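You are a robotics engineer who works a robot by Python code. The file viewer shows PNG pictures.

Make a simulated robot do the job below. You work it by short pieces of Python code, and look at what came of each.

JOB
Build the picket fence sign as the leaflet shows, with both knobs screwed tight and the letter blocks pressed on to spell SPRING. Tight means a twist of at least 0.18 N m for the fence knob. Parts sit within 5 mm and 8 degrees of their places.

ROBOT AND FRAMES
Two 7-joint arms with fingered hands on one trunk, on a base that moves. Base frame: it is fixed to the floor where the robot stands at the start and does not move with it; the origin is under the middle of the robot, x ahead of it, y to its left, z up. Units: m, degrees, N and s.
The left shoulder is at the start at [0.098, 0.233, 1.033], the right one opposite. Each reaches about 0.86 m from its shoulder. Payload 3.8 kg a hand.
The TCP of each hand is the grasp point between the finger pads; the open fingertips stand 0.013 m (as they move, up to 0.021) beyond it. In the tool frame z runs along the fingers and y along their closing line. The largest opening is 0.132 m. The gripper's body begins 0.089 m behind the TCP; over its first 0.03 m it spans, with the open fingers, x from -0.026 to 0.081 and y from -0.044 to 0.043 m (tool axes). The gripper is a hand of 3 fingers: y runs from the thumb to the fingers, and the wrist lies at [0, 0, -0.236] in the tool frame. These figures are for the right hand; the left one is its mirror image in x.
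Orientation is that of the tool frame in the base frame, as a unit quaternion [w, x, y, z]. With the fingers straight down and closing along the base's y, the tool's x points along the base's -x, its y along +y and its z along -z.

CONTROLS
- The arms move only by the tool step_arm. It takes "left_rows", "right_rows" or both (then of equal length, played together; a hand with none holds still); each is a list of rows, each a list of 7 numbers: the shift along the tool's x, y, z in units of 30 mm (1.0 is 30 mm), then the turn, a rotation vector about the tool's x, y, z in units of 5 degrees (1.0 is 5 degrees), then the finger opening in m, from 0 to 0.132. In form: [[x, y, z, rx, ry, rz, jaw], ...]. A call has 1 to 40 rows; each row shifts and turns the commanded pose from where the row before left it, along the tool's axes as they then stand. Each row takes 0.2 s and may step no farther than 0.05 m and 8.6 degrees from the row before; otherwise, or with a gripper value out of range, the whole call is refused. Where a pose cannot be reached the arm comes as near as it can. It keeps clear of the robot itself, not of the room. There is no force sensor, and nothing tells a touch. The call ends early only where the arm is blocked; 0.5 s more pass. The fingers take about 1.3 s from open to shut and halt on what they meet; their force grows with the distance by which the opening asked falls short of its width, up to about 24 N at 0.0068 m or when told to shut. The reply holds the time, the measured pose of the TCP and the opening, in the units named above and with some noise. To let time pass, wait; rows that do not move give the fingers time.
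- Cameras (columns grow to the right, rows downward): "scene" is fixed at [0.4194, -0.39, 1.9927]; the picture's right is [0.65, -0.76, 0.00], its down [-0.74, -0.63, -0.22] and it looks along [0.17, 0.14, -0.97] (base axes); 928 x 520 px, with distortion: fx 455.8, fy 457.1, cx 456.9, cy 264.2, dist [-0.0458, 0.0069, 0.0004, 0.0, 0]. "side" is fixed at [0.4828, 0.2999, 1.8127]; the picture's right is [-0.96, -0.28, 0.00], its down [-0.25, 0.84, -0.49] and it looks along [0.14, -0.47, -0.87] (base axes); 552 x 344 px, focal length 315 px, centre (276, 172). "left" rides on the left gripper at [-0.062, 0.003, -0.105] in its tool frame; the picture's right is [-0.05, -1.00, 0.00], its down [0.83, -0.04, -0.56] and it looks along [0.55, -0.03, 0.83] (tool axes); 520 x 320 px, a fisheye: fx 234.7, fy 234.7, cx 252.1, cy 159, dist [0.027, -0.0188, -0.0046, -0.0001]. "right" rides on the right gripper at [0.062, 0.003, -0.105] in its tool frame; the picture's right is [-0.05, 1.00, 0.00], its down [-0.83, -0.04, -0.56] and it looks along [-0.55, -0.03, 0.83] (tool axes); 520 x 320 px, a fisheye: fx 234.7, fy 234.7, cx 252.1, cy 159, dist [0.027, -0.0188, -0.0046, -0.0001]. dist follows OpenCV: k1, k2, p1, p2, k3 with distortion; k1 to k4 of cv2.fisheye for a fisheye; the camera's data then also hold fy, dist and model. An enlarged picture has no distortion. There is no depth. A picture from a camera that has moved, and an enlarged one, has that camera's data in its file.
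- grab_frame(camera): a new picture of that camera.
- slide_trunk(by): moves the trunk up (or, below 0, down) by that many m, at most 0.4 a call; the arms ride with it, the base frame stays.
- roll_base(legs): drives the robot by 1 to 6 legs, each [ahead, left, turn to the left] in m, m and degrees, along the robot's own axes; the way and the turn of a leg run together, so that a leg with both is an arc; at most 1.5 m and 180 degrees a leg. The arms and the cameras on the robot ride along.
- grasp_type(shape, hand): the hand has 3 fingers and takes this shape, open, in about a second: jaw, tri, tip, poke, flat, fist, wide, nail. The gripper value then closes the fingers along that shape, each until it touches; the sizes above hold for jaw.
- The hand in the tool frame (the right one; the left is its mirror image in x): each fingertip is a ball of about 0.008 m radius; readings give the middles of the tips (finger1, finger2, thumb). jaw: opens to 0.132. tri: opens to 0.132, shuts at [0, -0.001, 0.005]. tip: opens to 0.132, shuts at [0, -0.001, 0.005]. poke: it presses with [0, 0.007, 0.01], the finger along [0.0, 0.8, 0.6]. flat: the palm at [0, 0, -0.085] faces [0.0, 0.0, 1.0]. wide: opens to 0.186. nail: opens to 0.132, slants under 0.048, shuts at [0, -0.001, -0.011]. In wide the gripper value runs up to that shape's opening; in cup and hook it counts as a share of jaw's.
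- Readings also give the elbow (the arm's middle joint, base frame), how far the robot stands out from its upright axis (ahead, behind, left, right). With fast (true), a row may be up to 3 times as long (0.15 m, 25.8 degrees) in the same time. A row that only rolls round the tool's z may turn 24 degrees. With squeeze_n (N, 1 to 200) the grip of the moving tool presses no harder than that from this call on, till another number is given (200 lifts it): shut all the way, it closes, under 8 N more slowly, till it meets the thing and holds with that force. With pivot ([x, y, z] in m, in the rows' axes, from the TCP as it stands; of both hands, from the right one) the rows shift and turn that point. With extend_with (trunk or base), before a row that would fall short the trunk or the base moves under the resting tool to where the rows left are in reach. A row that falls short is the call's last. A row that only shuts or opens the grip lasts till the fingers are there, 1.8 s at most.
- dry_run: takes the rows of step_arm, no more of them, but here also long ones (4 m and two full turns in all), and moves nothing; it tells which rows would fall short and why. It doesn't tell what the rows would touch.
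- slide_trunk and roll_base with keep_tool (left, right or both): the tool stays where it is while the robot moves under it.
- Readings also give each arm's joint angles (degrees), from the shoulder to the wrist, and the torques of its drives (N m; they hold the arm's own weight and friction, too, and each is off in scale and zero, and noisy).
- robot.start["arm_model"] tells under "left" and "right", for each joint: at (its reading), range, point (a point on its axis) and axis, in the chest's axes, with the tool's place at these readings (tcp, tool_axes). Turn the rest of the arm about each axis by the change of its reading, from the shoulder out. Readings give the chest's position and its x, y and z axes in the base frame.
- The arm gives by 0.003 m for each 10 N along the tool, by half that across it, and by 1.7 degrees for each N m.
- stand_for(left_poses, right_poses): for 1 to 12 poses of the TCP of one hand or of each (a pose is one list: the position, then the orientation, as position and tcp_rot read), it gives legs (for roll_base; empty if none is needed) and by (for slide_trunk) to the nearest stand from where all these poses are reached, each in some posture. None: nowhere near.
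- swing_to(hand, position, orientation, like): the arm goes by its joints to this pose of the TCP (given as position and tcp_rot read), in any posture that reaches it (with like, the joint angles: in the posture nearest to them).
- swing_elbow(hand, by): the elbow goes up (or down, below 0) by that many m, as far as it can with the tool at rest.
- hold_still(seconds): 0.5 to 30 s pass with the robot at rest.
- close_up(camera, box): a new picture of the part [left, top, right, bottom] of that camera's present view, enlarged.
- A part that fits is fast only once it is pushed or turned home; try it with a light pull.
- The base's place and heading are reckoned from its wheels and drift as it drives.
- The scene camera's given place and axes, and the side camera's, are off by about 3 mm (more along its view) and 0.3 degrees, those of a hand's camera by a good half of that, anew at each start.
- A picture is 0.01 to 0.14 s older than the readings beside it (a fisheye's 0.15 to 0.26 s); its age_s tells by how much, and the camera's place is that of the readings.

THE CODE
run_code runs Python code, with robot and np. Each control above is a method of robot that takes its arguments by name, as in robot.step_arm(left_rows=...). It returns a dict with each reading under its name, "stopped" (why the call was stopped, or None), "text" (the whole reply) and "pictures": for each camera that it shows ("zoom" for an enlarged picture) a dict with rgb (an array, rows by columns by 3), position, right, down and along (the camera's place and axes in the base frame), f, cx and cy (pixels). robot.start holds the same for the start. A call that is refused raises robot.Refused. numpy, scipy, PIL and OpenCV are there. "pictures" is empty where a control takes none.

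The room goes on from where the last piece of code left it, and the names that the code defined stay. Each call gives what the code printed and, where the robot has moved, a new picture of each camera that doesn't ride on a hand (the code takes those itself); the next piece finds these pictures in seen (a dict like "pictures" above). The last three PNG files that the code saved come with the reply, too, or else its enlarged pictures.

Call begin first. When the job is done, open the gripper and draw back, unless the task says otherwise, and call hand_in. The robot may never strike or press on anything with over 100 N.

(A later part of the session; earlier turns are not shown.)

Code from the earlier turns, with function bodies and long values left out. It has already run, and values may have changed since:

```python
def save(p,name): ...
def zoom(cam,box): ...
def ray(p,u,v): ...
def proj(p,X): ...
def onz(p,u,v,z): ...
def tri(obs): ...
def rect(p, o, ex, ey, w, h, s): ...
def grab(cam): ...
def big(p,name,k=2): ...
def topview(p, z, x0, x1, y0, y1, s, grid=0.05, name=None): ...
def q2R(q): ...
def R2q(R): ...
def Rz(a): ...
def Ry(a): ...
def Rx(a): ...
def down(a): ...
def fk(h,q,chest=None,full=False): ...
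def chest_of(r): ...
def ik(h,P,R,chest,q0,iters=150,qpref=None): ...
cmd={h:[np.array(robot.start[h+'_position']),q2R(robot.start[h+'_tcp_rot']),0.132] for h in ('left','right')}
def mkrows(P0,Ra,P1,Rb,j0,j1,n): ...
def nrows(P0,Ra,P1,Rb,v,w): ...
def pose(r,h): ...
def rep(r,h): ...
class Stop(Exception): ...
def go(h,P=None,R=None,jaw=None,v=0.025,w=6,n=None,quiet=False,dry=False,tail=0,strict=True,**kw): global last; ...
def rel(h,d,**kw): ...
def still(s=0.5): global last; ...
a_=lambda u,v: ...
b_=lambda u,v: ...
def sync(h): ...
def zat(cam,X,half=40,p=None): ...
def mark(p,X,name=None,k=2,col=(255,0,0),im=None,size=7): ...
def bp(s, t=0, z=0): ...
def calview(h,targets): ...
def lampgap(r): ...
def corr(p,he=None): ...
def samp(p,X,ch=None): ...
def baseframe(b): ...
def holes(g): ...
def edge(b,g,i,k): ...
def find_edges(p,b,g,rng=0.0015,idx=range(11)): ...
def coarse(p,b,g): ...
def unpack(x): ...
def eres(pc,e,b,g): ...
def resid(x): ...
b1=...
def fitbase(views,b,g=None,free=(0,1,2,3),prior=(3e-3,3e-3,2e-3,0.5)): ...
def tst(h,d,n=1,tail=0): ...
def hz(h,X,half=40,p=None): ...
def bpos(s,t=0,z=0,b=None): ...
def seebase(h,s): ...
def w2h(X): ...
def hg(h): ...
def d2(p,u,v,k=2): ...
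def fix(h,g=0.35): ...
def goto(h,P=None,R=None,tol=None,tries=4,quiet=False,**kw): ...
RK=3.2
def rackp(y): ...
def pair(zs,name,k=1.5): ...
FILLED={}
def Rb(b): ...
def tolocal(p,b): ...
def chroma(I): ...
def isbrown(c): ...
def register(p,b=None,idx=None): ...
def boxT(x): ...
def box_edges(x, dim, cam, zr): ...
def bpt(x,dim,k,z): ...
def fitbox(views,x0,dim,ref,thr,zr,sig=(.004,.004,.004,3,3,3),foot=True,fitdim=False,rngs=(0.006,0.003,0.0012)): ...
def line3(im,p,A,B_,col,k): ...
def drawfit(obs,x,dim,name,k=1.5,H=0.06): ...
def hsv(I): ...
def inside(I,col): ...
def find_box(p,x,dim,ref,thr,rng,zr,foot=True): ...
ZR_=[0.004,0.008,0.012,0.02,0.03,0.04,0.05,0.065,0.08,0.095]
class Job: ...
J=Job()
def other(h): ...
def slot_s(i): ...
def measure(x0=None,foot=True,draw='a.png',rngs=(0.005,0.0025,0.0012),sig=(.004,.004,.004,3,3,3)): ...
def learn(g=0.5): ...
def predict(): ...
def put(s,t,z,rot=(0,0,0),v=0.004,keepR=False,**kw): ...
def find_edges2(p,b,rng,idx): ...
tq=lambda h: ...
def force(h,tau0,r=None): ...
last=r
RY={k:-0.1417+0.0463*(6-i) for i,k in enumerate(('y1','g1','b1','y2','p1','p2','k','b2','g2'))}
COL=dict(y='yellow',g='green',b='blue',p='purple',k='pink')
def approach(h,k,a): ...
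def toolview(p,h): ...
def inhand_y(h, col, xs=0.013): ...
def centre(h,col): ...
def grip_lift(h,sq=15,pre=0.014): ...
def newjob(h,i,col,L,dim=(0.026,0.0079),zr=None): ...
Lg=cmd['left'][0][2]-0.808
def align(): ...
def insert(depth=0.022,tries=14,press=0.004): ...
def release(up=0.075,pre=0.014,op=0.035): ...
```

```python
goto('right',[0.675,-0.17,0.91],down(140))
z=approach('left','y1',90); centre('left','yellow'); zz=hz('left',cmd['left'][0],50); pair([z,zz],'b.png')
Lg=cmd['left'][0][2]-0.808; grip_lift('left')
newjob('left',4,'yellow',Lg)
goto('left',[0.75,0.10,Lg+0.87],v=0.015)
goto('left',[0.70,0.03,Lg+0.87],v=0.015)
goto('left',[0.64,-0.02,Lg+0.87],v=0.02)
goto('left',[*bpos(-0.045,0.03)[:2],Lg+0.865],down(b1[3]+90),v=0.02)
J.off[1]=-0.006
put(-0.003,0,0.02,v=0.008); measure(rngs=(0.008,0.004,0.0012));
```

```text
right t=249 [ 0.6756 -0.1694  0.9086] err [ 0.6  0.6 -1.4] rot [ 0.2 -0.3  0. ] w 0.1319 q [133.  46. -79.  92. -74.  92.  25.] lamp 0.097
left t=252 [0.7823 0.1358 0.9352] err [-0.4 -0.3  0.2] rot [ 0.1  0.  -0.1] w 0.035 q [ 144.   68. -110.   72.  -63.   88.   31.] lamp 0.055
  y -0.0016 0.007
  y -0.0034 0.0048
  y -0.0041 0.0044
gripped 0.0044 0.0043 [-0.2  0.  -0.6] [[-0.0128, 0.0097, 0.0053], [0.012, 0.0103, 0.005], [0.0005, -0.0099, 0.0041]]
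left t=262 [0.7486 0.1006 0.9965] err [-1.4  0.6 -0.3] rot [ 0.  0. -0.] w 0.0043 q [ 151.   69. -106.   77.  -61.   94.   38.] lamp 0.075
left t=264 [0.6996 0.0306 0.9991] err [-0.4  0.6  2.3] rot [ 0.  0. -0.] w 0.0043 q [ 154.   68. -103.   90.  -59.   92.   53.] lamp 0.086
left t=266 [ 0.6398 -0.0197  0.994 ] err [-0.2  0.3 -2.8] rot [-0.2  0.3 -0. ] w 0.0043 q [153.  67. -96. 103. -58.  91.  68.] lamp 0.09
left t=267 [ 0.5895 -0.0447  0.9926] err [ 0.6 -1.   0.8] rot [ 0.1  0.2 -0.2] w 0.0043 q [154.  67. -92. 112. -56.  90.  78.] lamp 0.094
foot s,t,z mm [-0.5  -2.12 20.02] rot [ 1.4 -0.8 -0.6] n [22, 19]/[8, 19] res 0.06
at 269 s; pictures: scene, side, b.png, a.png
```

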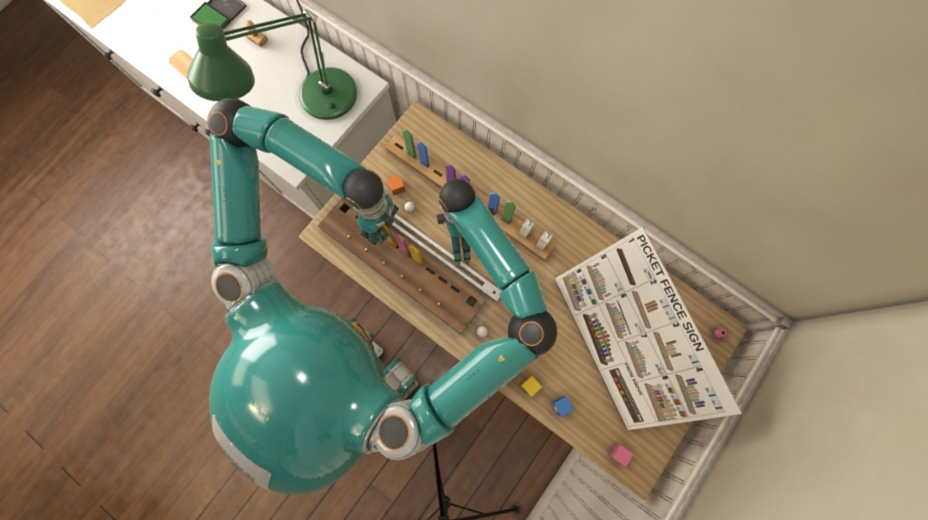

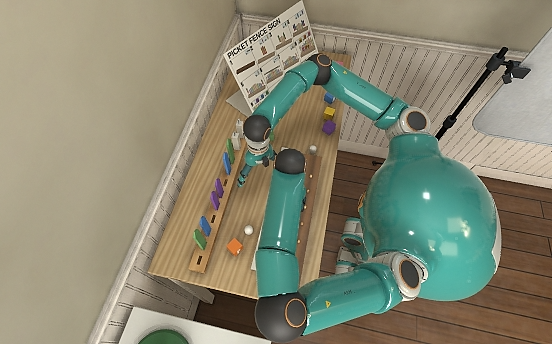

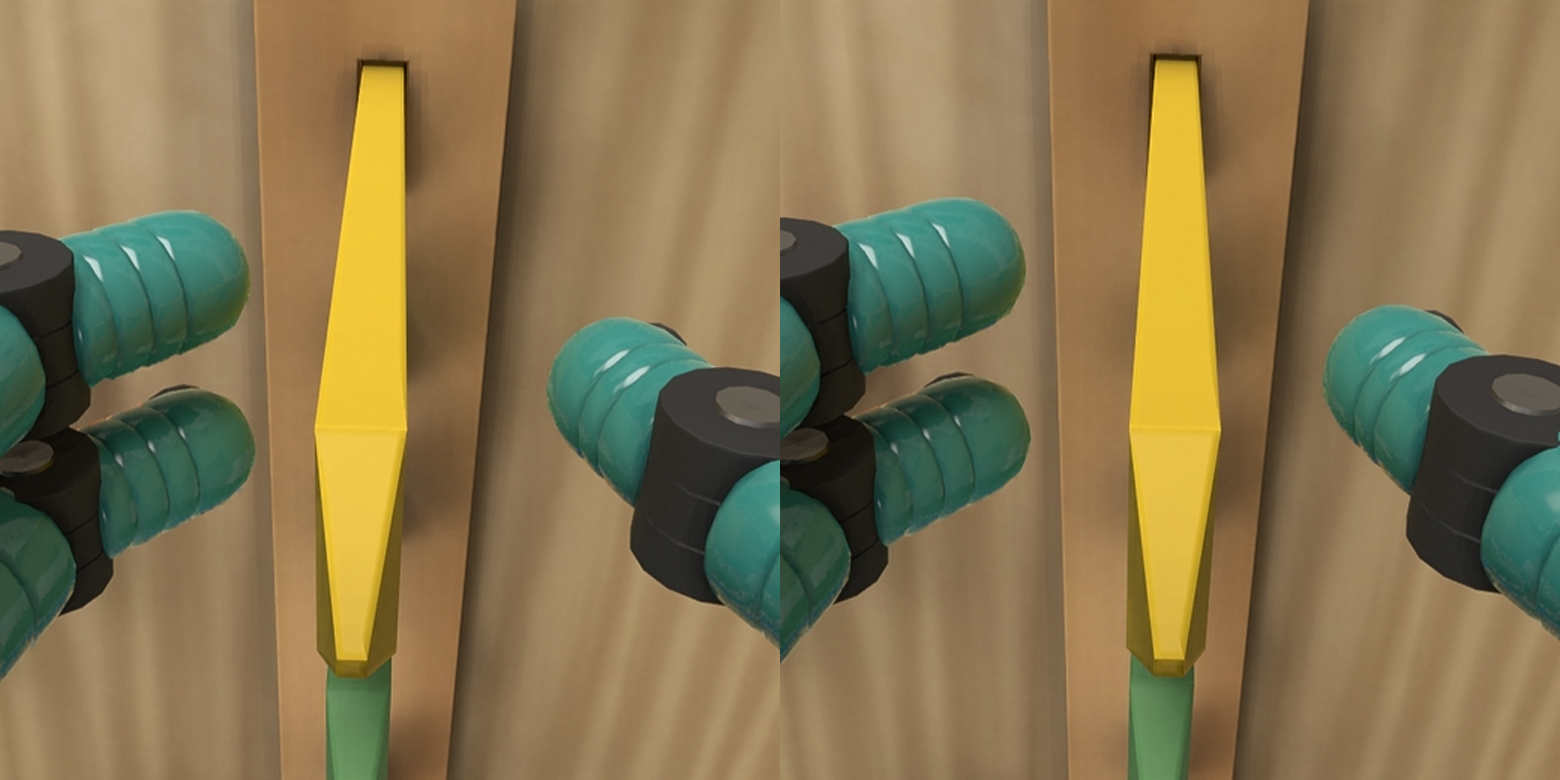

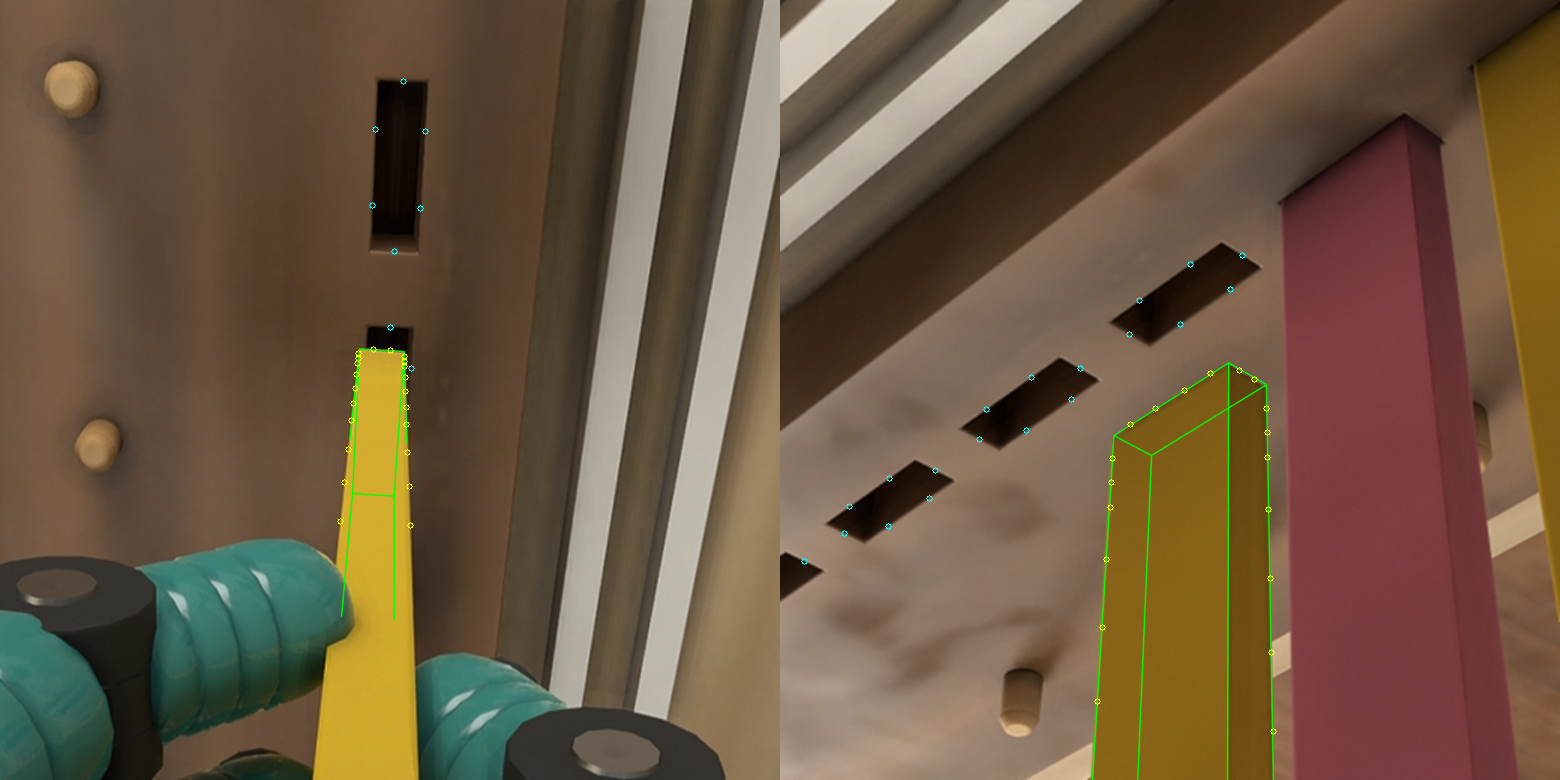

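```python
align(); print(J.inh[0]); insert(); release(up=0.09); print(lampgap(last))
```

```text
foot s,t,z mm [ 0.1  -0.18  8.54] rot [-0.4  0.2 -0.4] n [22, 21]/[7, 18] res 0.06 zhand 8.6
foot s,t,z mm [ 0.08 -0.2   3.23] rot [-0.4  0.1 -0.7] n [22, 22]/[7, 16] res 0.07 zhand 2.8
[ 0.0012 -0.0021  0.1251]
foot s,t,z mm [ 0.69  0.1  -3.51] rot [-0.   0.1  0.2] n [20, 15]/[6, 16] res 0.08 zhand -1.4
  try 0 F [-0.1  0.1 -0. ]
  deeper F [-0.3  0.  -0.8]
  z -11 [-0.  -0.2  0.1]  z -15 [-0.2  0.2 -0.3]  z -19 [-0.2  0.2 -0.1]  z -22 [-0.4  0.  -2.3]  z -26 [  0.2  -0.3 -10.6]
foot s,t,z mm [  0.19   0.14 -26.01] rot [-0.1 -0.3  0. ] n [12, 12]/[5, 16] res 0.08 zhand -19.2
foot s,t,z mm [  0.22   0.22 -21.49] rot [ 0.3 -0.2  1. ] n [12, 11]/[5, 16] res 0.07 zhand -20.5
0.099
at 286 s; pictures: scene, side, a.png
```

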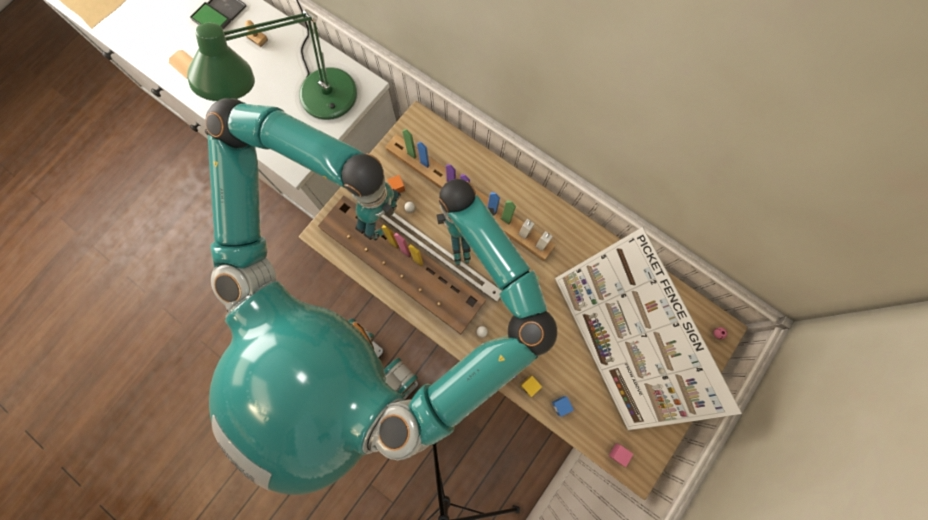

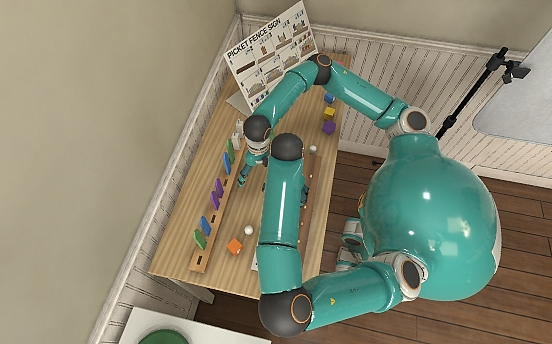

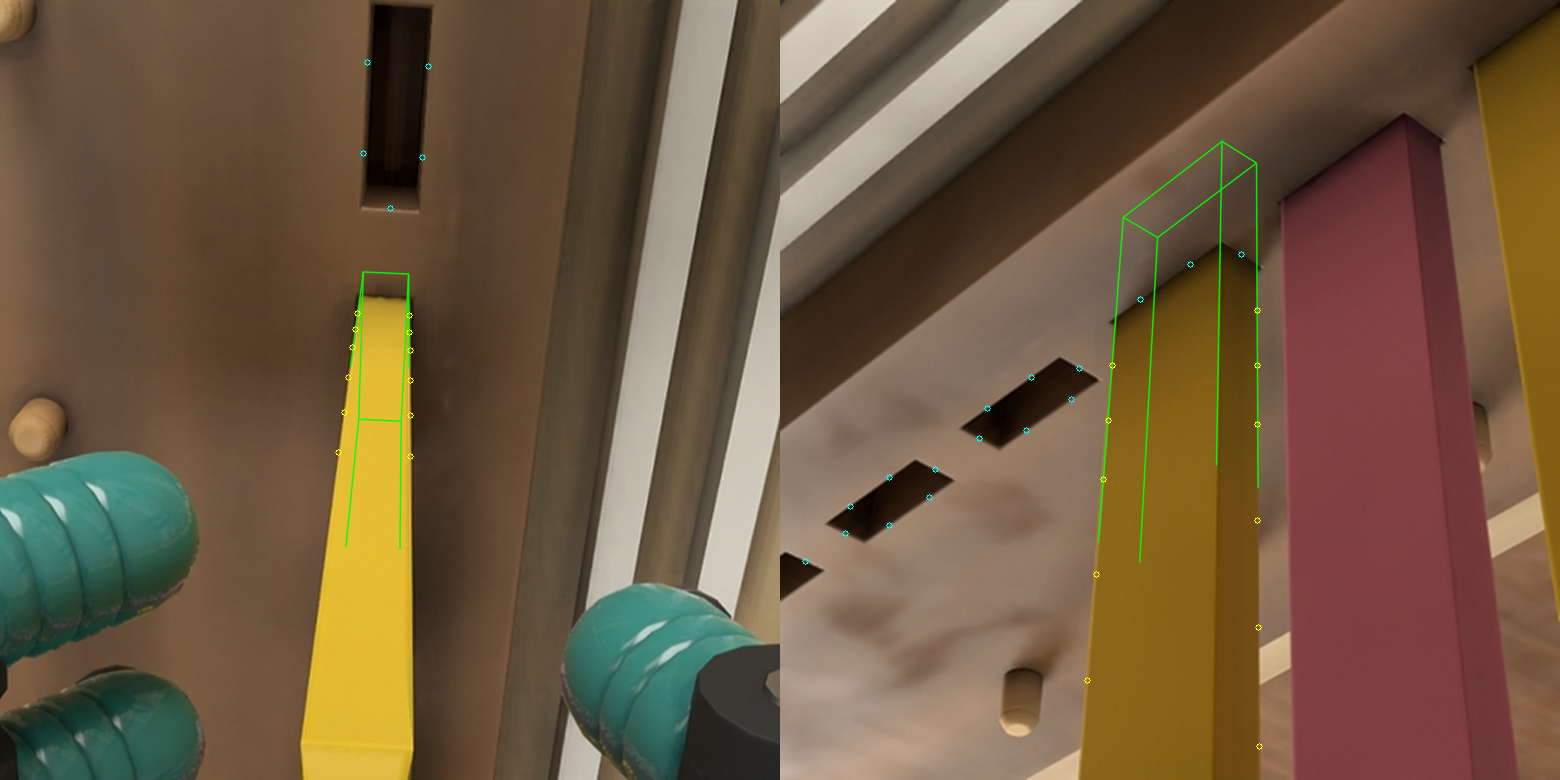

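```python
RY['g1']-=0.0012; RY['b1']-=0.0008
def fetch(h,k,i,a=90):
    col=COL[k[0]]; sg=1 if i>5 else -1
    z=approach(h,k,a); centre(h,col); zz=hz(h,cmd[h][0],50); pair([z,zz],'b.png')
    Lg=cmd[h][0][2]-0.809; grip_lift(h); newjob(h,i,col,Lg); J.off[1]=-0.03*Lg; J.L=Lg
def carry(via,sg):
    h=J.h
    for p in via: goto(h,[*p,J.L+0.87],v=0.018)
    goto(h,[*bpos(slot_s(J.i)+sg*0.005,0.03)[:2],J.L+0.865],down(b1[3]+90),v=0.02)
    put(sg*0.003,0,0.02,v=0.008); measure(rngs=(0.008,0.004,0.0012))
goto('right',[0.675,-0.14,0.91],down(140))
goto('left',[0.68,0.0,1.02],down(RK+90))
goto('left',[0.75,0.06,1.005])
fetch('left','g1',3)
carry([(0.74,0.07),(0.66,0.02)],-1)
```

```text
right t=287 [ 0.6727 -0.1427  0.9102] err [-2.3 -2.7  0.2] rot [ 0.2 -0.2  0.1] w 0.1319 q [134.  42. -79.  88. -74.  92.  26.] lamp 0.099
left t=289 [ 0.6815 -0.0031  1.0206] err [ 1.5 -3.1  0.6] rot [ 0.1 -0.1  0.2] w 0.0341 q [147.  66. -88.  91. -62. 100.  62.] lamp 0.082
left t=291 [0.7501 0.0613 1.0041] err [ 0.1  1.3 -0.9] rot [ 0.1 -0.1  0.1] w 0.0341 q [142.  65. -89.  76. -68. 101.  46.] lamp 0.068
left t=296 [0.7845 0.0891 0.9198] err [-0.8  0.5 -0.2] rot [-0.3 -0.4 -0.3] w 0.0341 q [133.  65. -91.  74. -72.  92.  40.] lamp 0.045
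  y -0.0008 0.0074
  y -0.0051 0.0174
Traceback (most recent call last):
  File "code46", line 15, in <module>
    fetch('left','g1',3)
    ~~~~~^^^^^^^^^^^^^^^
  File "code46", line 5, in fetch
    z=approach(h,k,a); centre(h,col); zz=hz(h,cmd[h][0],50); pair([z,zz],'b.png')
                       ~~~~~~^^^^^^^
  File "code41", line 5, in centre
    if not 0.006<b-a<0.011: raise Stop('odd width')
                            ^^^^^^^^^^^^^^^^^^^^^^^
Stop: odd width
at 297 s; pictures: scene, side, 693_zoom.png, 695_zoom.png, 699_zoom.png
```

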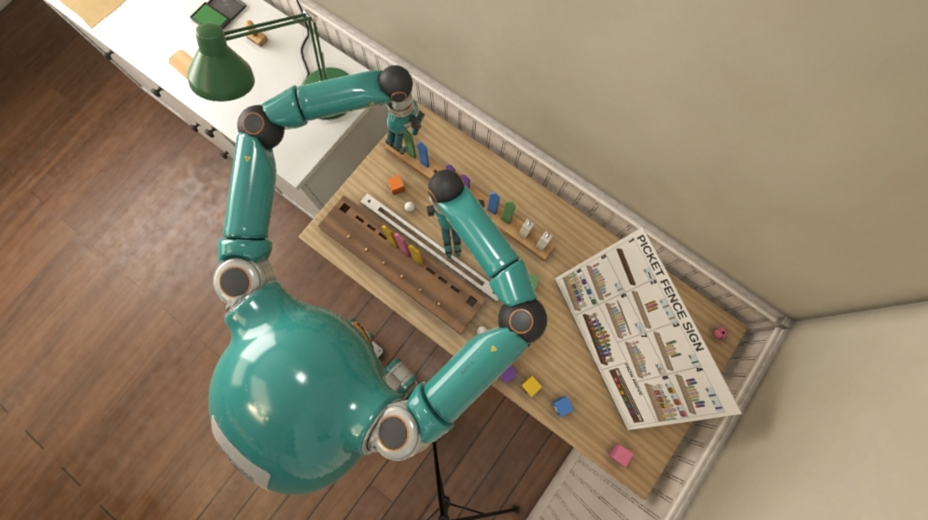

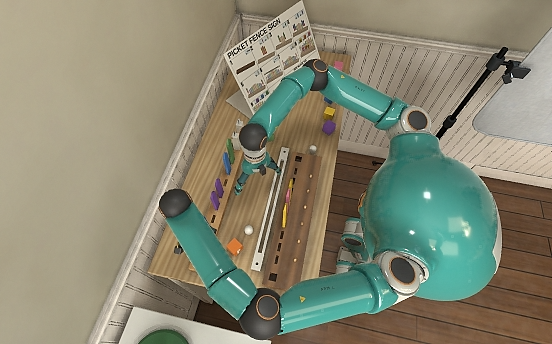

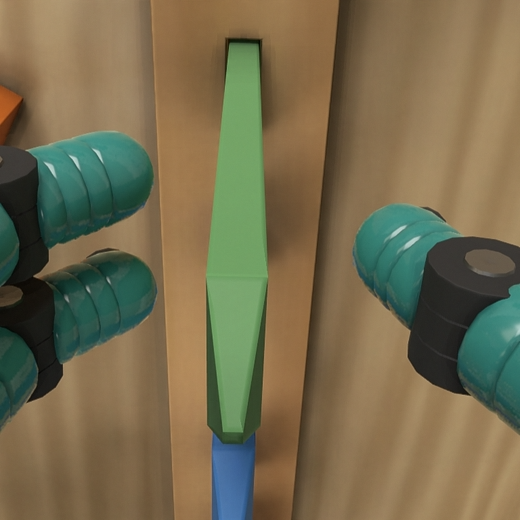

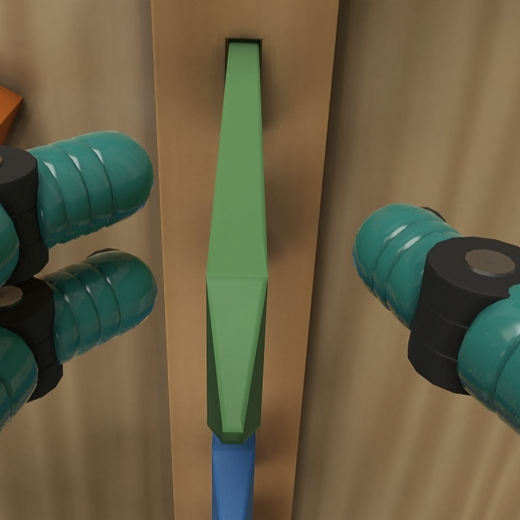

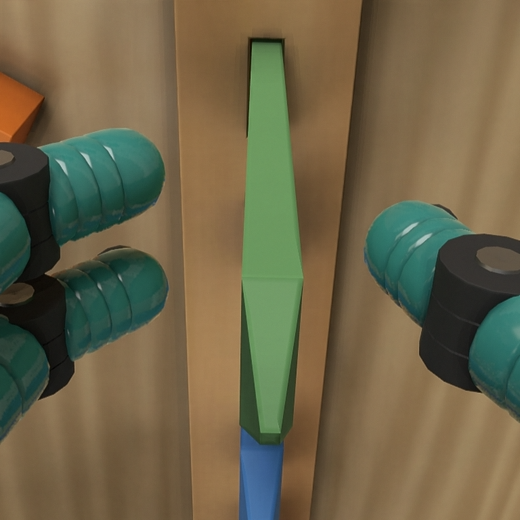

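```python
def inhand_y(h,col,xs=0.013):
    p=toolview(hz(h,cmd[h][0],50),h); sg=-1 if h=='left' else 1
    ys=np.arange(-0.02,0.02,0.0001); X=np.array([[[sg*xs,y,zz] for y in ys] for zz in (-0.004,0,0.004)])
    m=inside(np.nan_to_num(samp(p,X).mean(0)),col).astype(int); d=np.diff(np.r_[0,m,0]); a=np.nonzero(d>0)[0]; b=np.nonzero(d<0)[0]; k=np.argmax(b-a)
    return ys[a[k]],ys[b[k]-1]
centre('left','green'); Lg=cmd['left'][0][2]-0.809; grip_lift('left'); newjob('left',3,'green',Lg); J.off[1]=-0.03*Lg; J.L=Lg
carry([(0.74,0.06),(0.66,0.02)],-1)
```

```text
y -0.0051 0.0032
gripped 0.0068 0.0059 [-0.   0.1 -0.3] [[-0.0119, 0.0098, 0.0048], [0.0122, 0.0096, 0.0056], [0.0002, -0.0098, 0.0033]]
left t=305 [0.7373 0.0602 0.9782] err [-2.7  0.2 -2.4] rot [ 0.1  0.4 -0.2] w 0.0059 q [141.  68. -91.  82. -67.  97.  48.] lamp 0.055
left t=307 [0.6593 0.0206 0.9813] err [-0.7  0.6  0.7] rot [ 0.1  0.2 -0.1] w 0.0059 q [145.  72. -89. 102. -63.  95.  63.] lamp 0.057
left t=309 [ 0.5868 -0.0027  0.9771] err [0.3 0.5 1.5] rot [-0.   0.2  0. ] w 0.0059 q [147.  74. -86. 117. -60.  92.  77.] lamp 0.058
foot s,t,z mm [-5.23  1.81 20.69] rot [ 1.7 -0.7 -0.1] n [20, 19]/[7, 19] res 0.05
at 311 s; pictures: scene, side, a.png
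```

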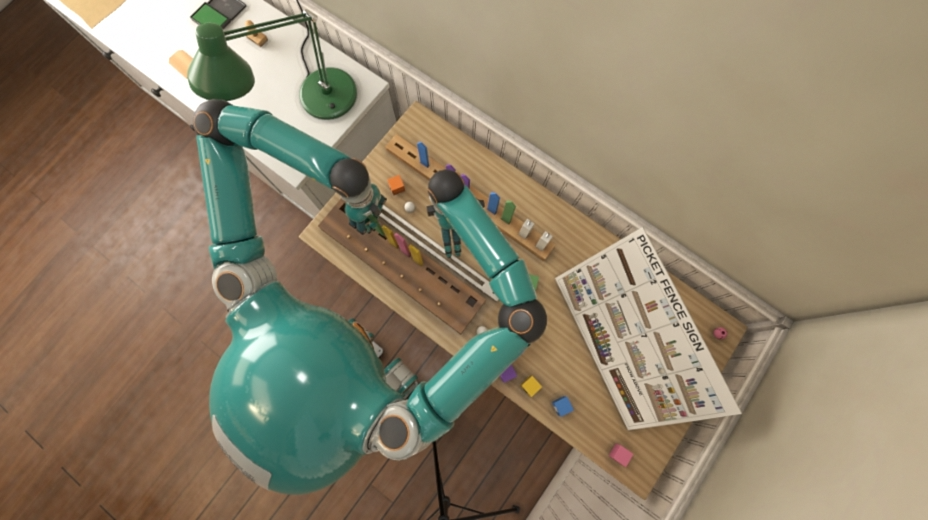

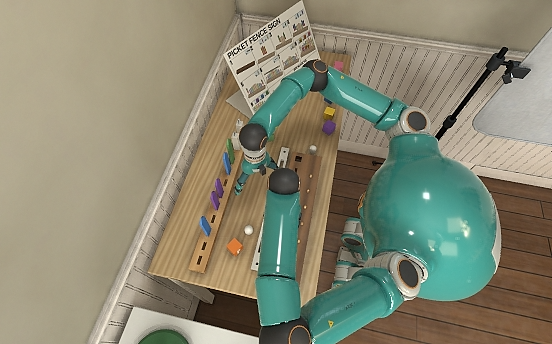

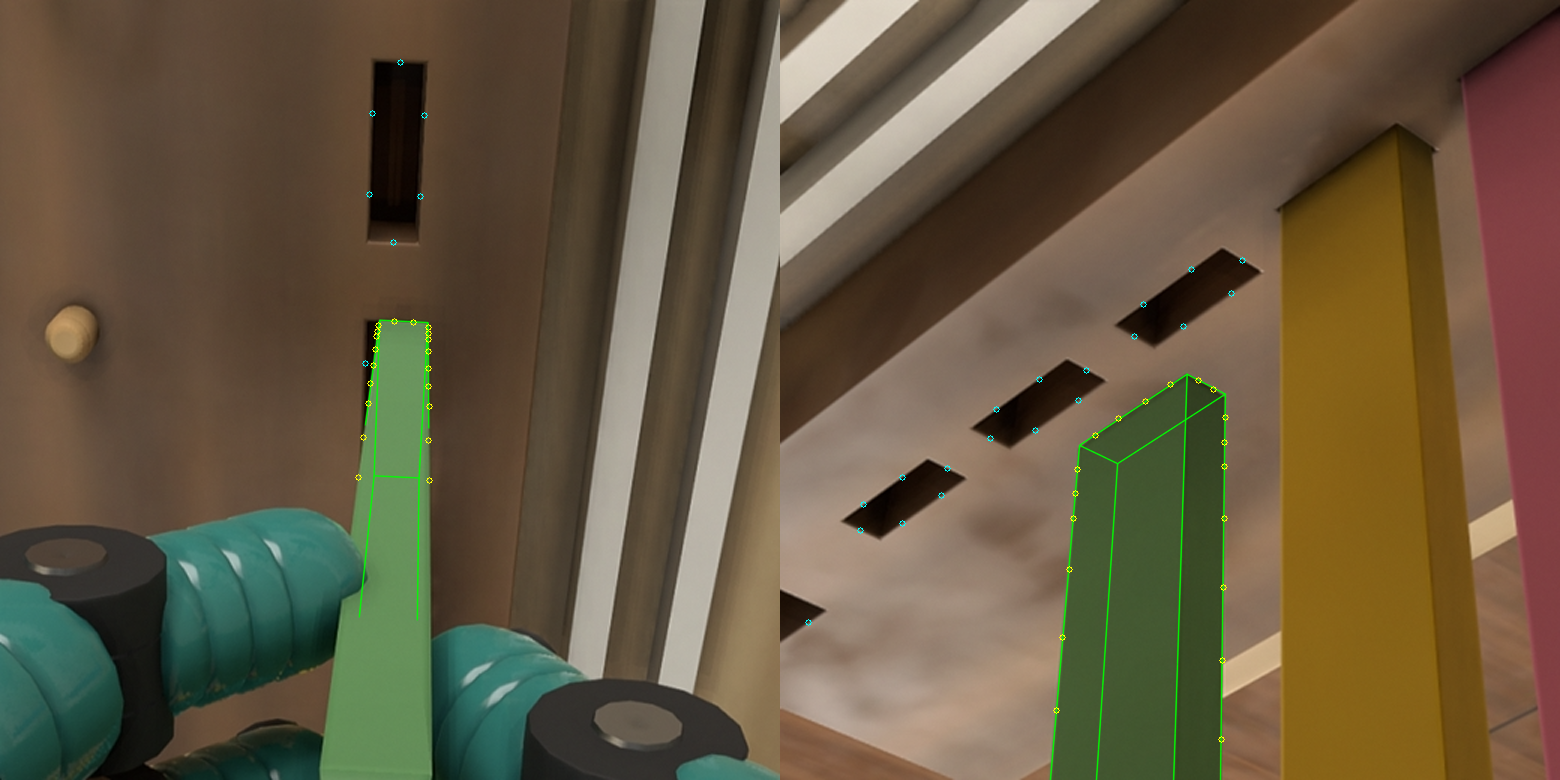

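```python
align(); print(J.inh[0]); insert(); release(up=0.085); print(lampgap(last))
goto('right',[0.70,-0.22,1.0],down(RK+90),jaw=0.132); go('right',jaw=0.035,quiet=True)
goto('left',[0.665,-0.03,1.005],down(70))
goto('left',[0.672,-0.05,0.91],down(42),jaw=0.132)
fetch('right','g2',7)
carry([(0.72,-0.23),(0.62,-0.195)],1)
```

```text
foot s,t,z mm [0.9  0.81 8.24] rot [ 0.3  0.1 -0.4] n [20, 21]/[7, 17] res 0.06 zhand 3.4
foot s,t,z mm [-0.22  2.07  3.84] rot [ 0.2  0.3 -0.1] n [20, 22]/[8, 16] res 0.08 zhand 5.9
[-0.0013 -0.0041  0.1108]
foot s,t,z mm [ 0.21  0.26 -3.49] rot [0.2 0.  0.2] n [18, 15]/[6, 16] res 0.05 zhand -4.8
  try 0 F [-0.2 -0.   0.5]
  deeper F [0.  0.1 0.1]
  z -11 [-0.3 -0.   0.1]  z -15 [-0.2 -0.1  0.5]  z -19 [-0.   0.   0.4]  z -22 [-0.2 -0.3 -3.9]  z -26 [  0.1  -0.8 -10.4]
foot s,t,z mm [  0.08   0.22 -26.  ] rot [ 0.3  0.4 -0.4] n [10, 10]/[4, 16] res 0.06 zhand -21.1
foot s,t,z mm [  0.25   0.25 -21.5 ] rot [ 0.4 -0.6  0.1] n [10, 10]/[5, 16] res 0.04 zhand -20.5
0.07
right t=330 [ 0.7002 -0.2188  0.9988] err [ 0.2  1.2 -1.2] rot [0.2 0.2 0.2] w 0.1319 q [142.  51. -82.  82. -66.  99.  60.] lamp 0.071
left t=334 [ 0.6649 -0.0288  1.0038] err [-0.1  1.2 -1.2] rot [-0.3 -0.1  0. ] w 0.0354 q [144.  64. -84.  96. -63.  98.  44.] lamp 0.082
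left t=336 [ 0.6706 -0.0487  0.9124] err [-1.4  1.3  2.4] rot [-0.2 -0.1 -0.1] w 0.1315 q [135.  61. -85. 101. -70.  89.  21.] lamp 0.068
right t=340 [ 0.8032 -0.2339  0.9194] err [-0.2  0.4 -0.6] rot [-0.1  0.1 -0.4] w 0.0347 q [133.  41. -85.  57. -74.  95.  42.] lamp 0.068
  y -0.0016 0.0064
  y -0.0071 0.0012
  y -0.002 0.0057
gripped 0.0056 0.0054 [-0.2  0.3 -0.9] [[0.0121, 0.0088, 0.0051], [-0.0118, 0.01, 0.0058], [-0.0002, -0.0102, 0.003]]
right t=351 [ 0.721  -0.2308  0.9821] err [ 1.  -0.8  0.9] rot [-0.   0.  -0.1] w 0.005 q [140.  51. -83.  79. -68.  98.  56.] lamp 0.068
right t=353 [ 0.6234 -0.1951  0.9833] err [ 3.4 -0.1  2.1] rot [-0.  0.  0.] w 0.005 q [143.  54. -80. 100. -63.  95.  75.] lamp 0.068
right t=354 [ 0.5969 -0.1749  0.975 ] err [ 0.5 -0.9 -1.2] rot [0.  0.  0.1] w 0.0045 q [143.  52. -79. 104. -63.  93.  80.] lamp 0.068
foot s,t,z mm [ 0.94 -1.93 18.23] rot [ 1.9 -0.6  3.3] n [23, 20]/[7, 18] res 0.11
at 356 s; pictures: scene, side, b.png, a.png
```

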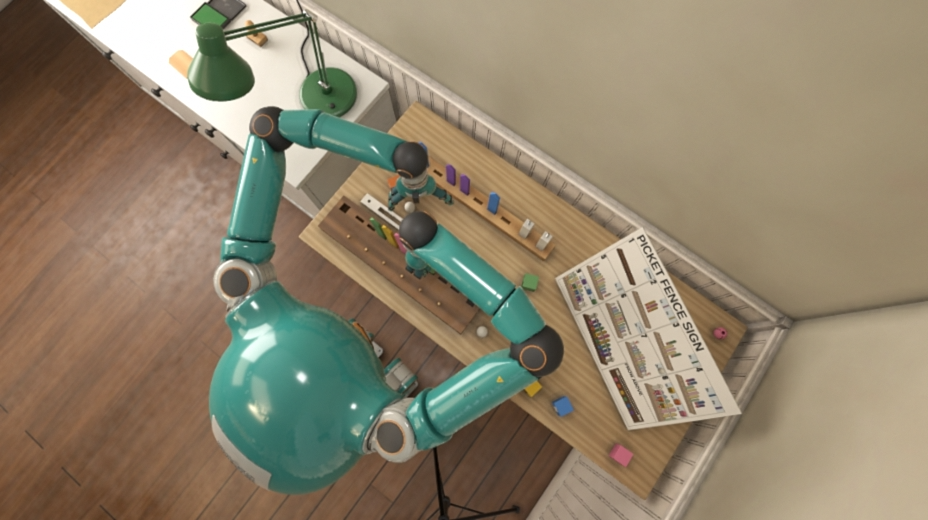

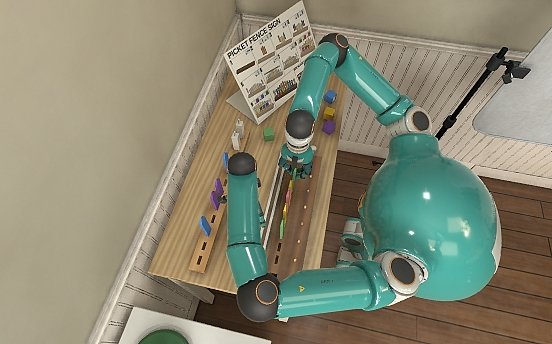

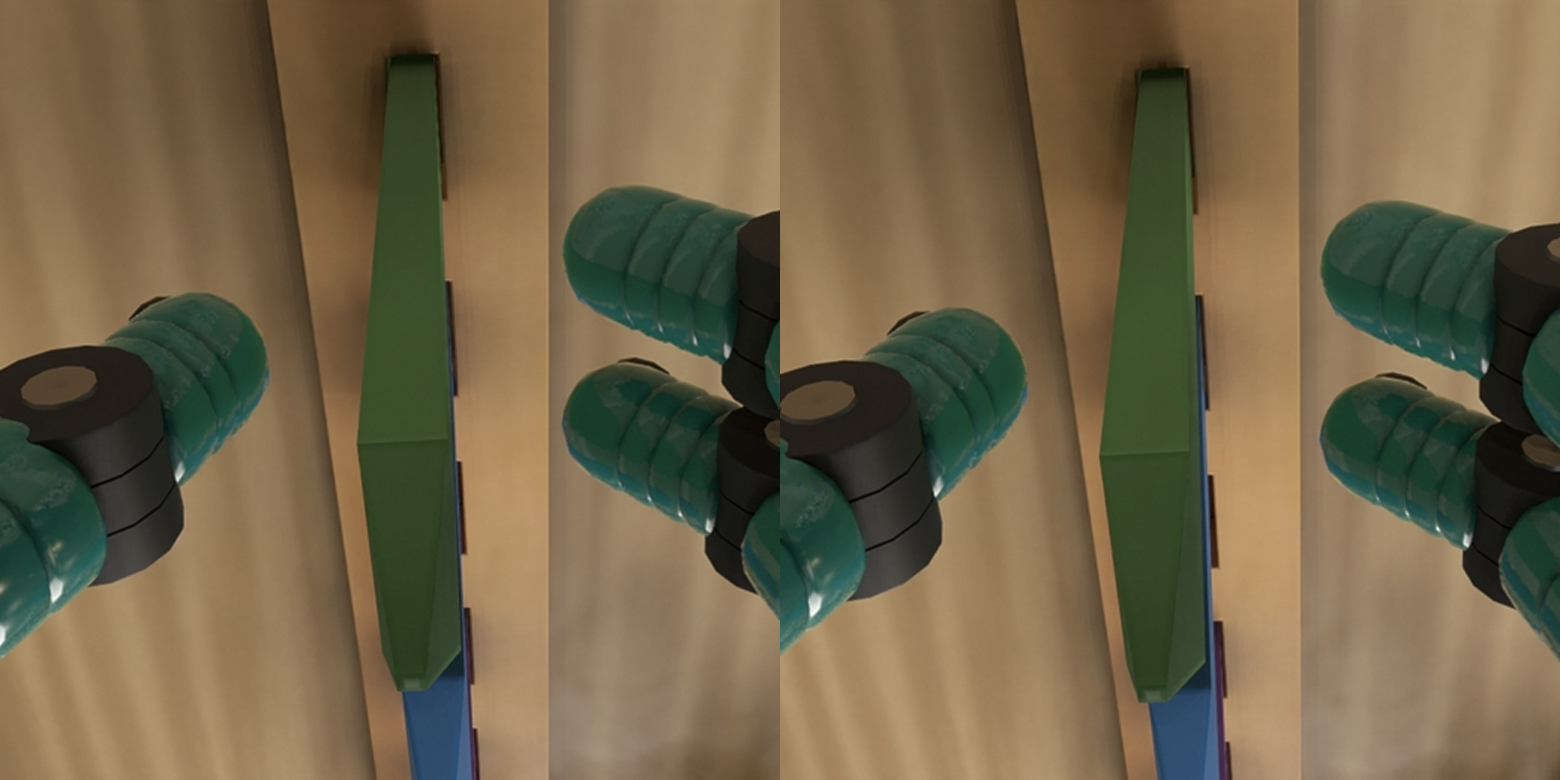

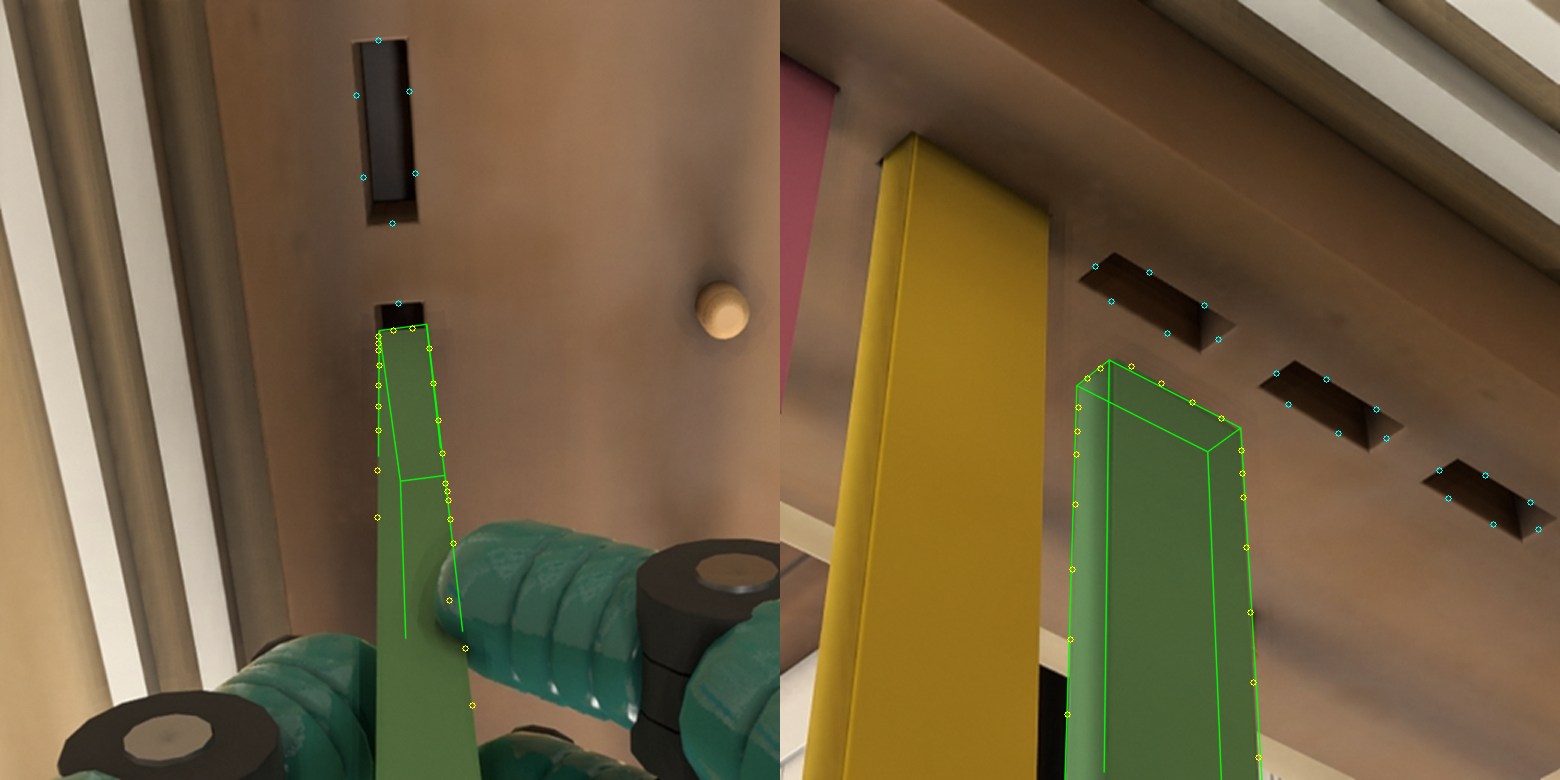

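```python
align(); print(J.inh[0]); insert(); release(up=0.085)
goto('right',[0.66,-0.22,1.005],down(RK+90))
goto('left',[0.675,-0.085,0.91],down(42))
RY['b2']+=0.0012
goto('right',[0.76,-0.21,0.99],down(RK+90))
fetch('right','b2',8)
carry([(0.76,-0.20),(0.72,-0.25),(0.62,-0.235)],1)
```

```text
foot s,t,z mm [0.36 0.25 8.05] rot [ 0.5  0.4 -0.2] n [22, 21]/[8, 16] res 0.11 zhand 8.9
foot s,t,z mm [ 0.39 -0.96  2.96] rot [ 0.1 -0.1 -0.2] n [22, 22]/[7, 15] res 0.11 zhand 2.2
[-0.0002 -0.0013  0.1132]
foot s,t,z mm [-0.48 -0.03 -3.5 ] rot [-0.6 -0.5 -1.3] n [15, 16]/[7, 14] res 0.03 zhand -2.3
  try 0 F [ 0.2 -0.  -6.9]
foot s,t,z mm [ 0.16 -0.67  3.99] rot [-0.4 -1.1 -1.2] n [23, 22]/[6, 15] res 0.10 zhand 4.0
foot s,t,z mm [ 0.99 -0.14  3.94] rot [-0.3 -0.7 -0.7] n [22, 22]/[7, 15] res 0.10 zhand 3.4
foot s,t,z mm [ 0.26 -0.04 -3.49] rot [-0.6 -0.9 -0.8] n [17, 16]/[5, 14] res 0.04 zhand -4.3
  try 1 F [ 0.2  0.3 -1.1]
  deeper F [ 0.2  0.4 -0.8]
  z -11 [ 0.2  0.5 -1.6]  z -15 [ 0.4  0.5 -1.6]  z -19 [ 0.4  0.4 -1.6]  z -22 [ 0.1  1.6 -6.3]  z -26 [  0.8   2.3 -13. ]
foot s,t,z mm [ -0.18   0.08 -26.  ] rot [-0.5 -1.2 -1. ] n [10, 10]/[5, 14] res 0.04 zhand -23.5
foot s,t,z mm [  0.22  -0.37 -21.5 ] rot [-0.1 -0.5 -0.4] n [10, 10]/[4, 14] res 0.05 zhand -21.9
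right t=378 [ 0.6599 -0.2208  1.0072] err [-0.1 -0.8  2.2] rot [0. 0. 0.] w 0.0343 q [142.  55. -78.  91. -64. 100.  67.] lamp 0.067
left t=380 [ 0.6755 -0.0841  0.9102] err [0.5 0.9 0.2] rot [-0.2 -0.1  0.1] w 0.1315 q [135.  55. -84.  97. -71.  89.  23.] lamp 0.094
right t=382 [ 0.7612 -0.2093  0.9912] err [1.2 0.7 1.2] rot [-0.2 -0.   0. ] w 0.0343 q [140.  42. -83.  63. -70. 101.  49.] lamp 0.094
right t=388 [ 0.8014 -0.1868  0.905 ] err [0.7 0.  0. ] rot [ 0.2 -0.3  0. ] w 0.0343 q [133.  35. -85.  54. -75.  94.  44.] lamp 0.094
  y -0.0003 0.007
  y -0.0045 0.0036
gripped 0.0028 0.0033 [ 0.  -0.3 -0.1] [[0.0125, 0.009, 0.005], [-0.0123, 0.0098, 0.0054], [0.0007, -0.0092, 0.0039]]
right t=397 [ 0.7609 -0.201   0.966 ] err [ 0.9 -1.   0. ] rot [-0.2  0.2 -0. ] w 0.0033 q [138.  42. -82.  65. -72.  99.  50.] lamp 0.094
right t=399 [ 0.7191 -0.2497  0.9654] err [-0.9  0.3 -0.6] rot [-0.1  0.2 -0. ] w 0.0033 q [138.  54. -82.  83. -70.  97.  56.] lamp 0.094
right t=401 [ 0.6201 -0.2332  0.9683] err [0.1 1.8 2.3] rot [-0.1  0.1  0.1] w 0.0033 q [140.  60. -79. 106. -65.  95.  74.] lamp 0.094
right t=402 [ 0.5968 -0.2137  0.9607] err [-1.9  0.5 -0.3] rot [-0.2  0.1 -0.1] w 0.0033 q [141.  58. -80. 109. -64.  92.  79.] lamp 0.094
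foot s,t,z mm [ 4.48  1.11 18.89] rot [ 1.9 -0.3  2.8] n [20, 20]/[9, 16] res 0.16
at 404 s; pictures: scene, side, b.png, a.png
```

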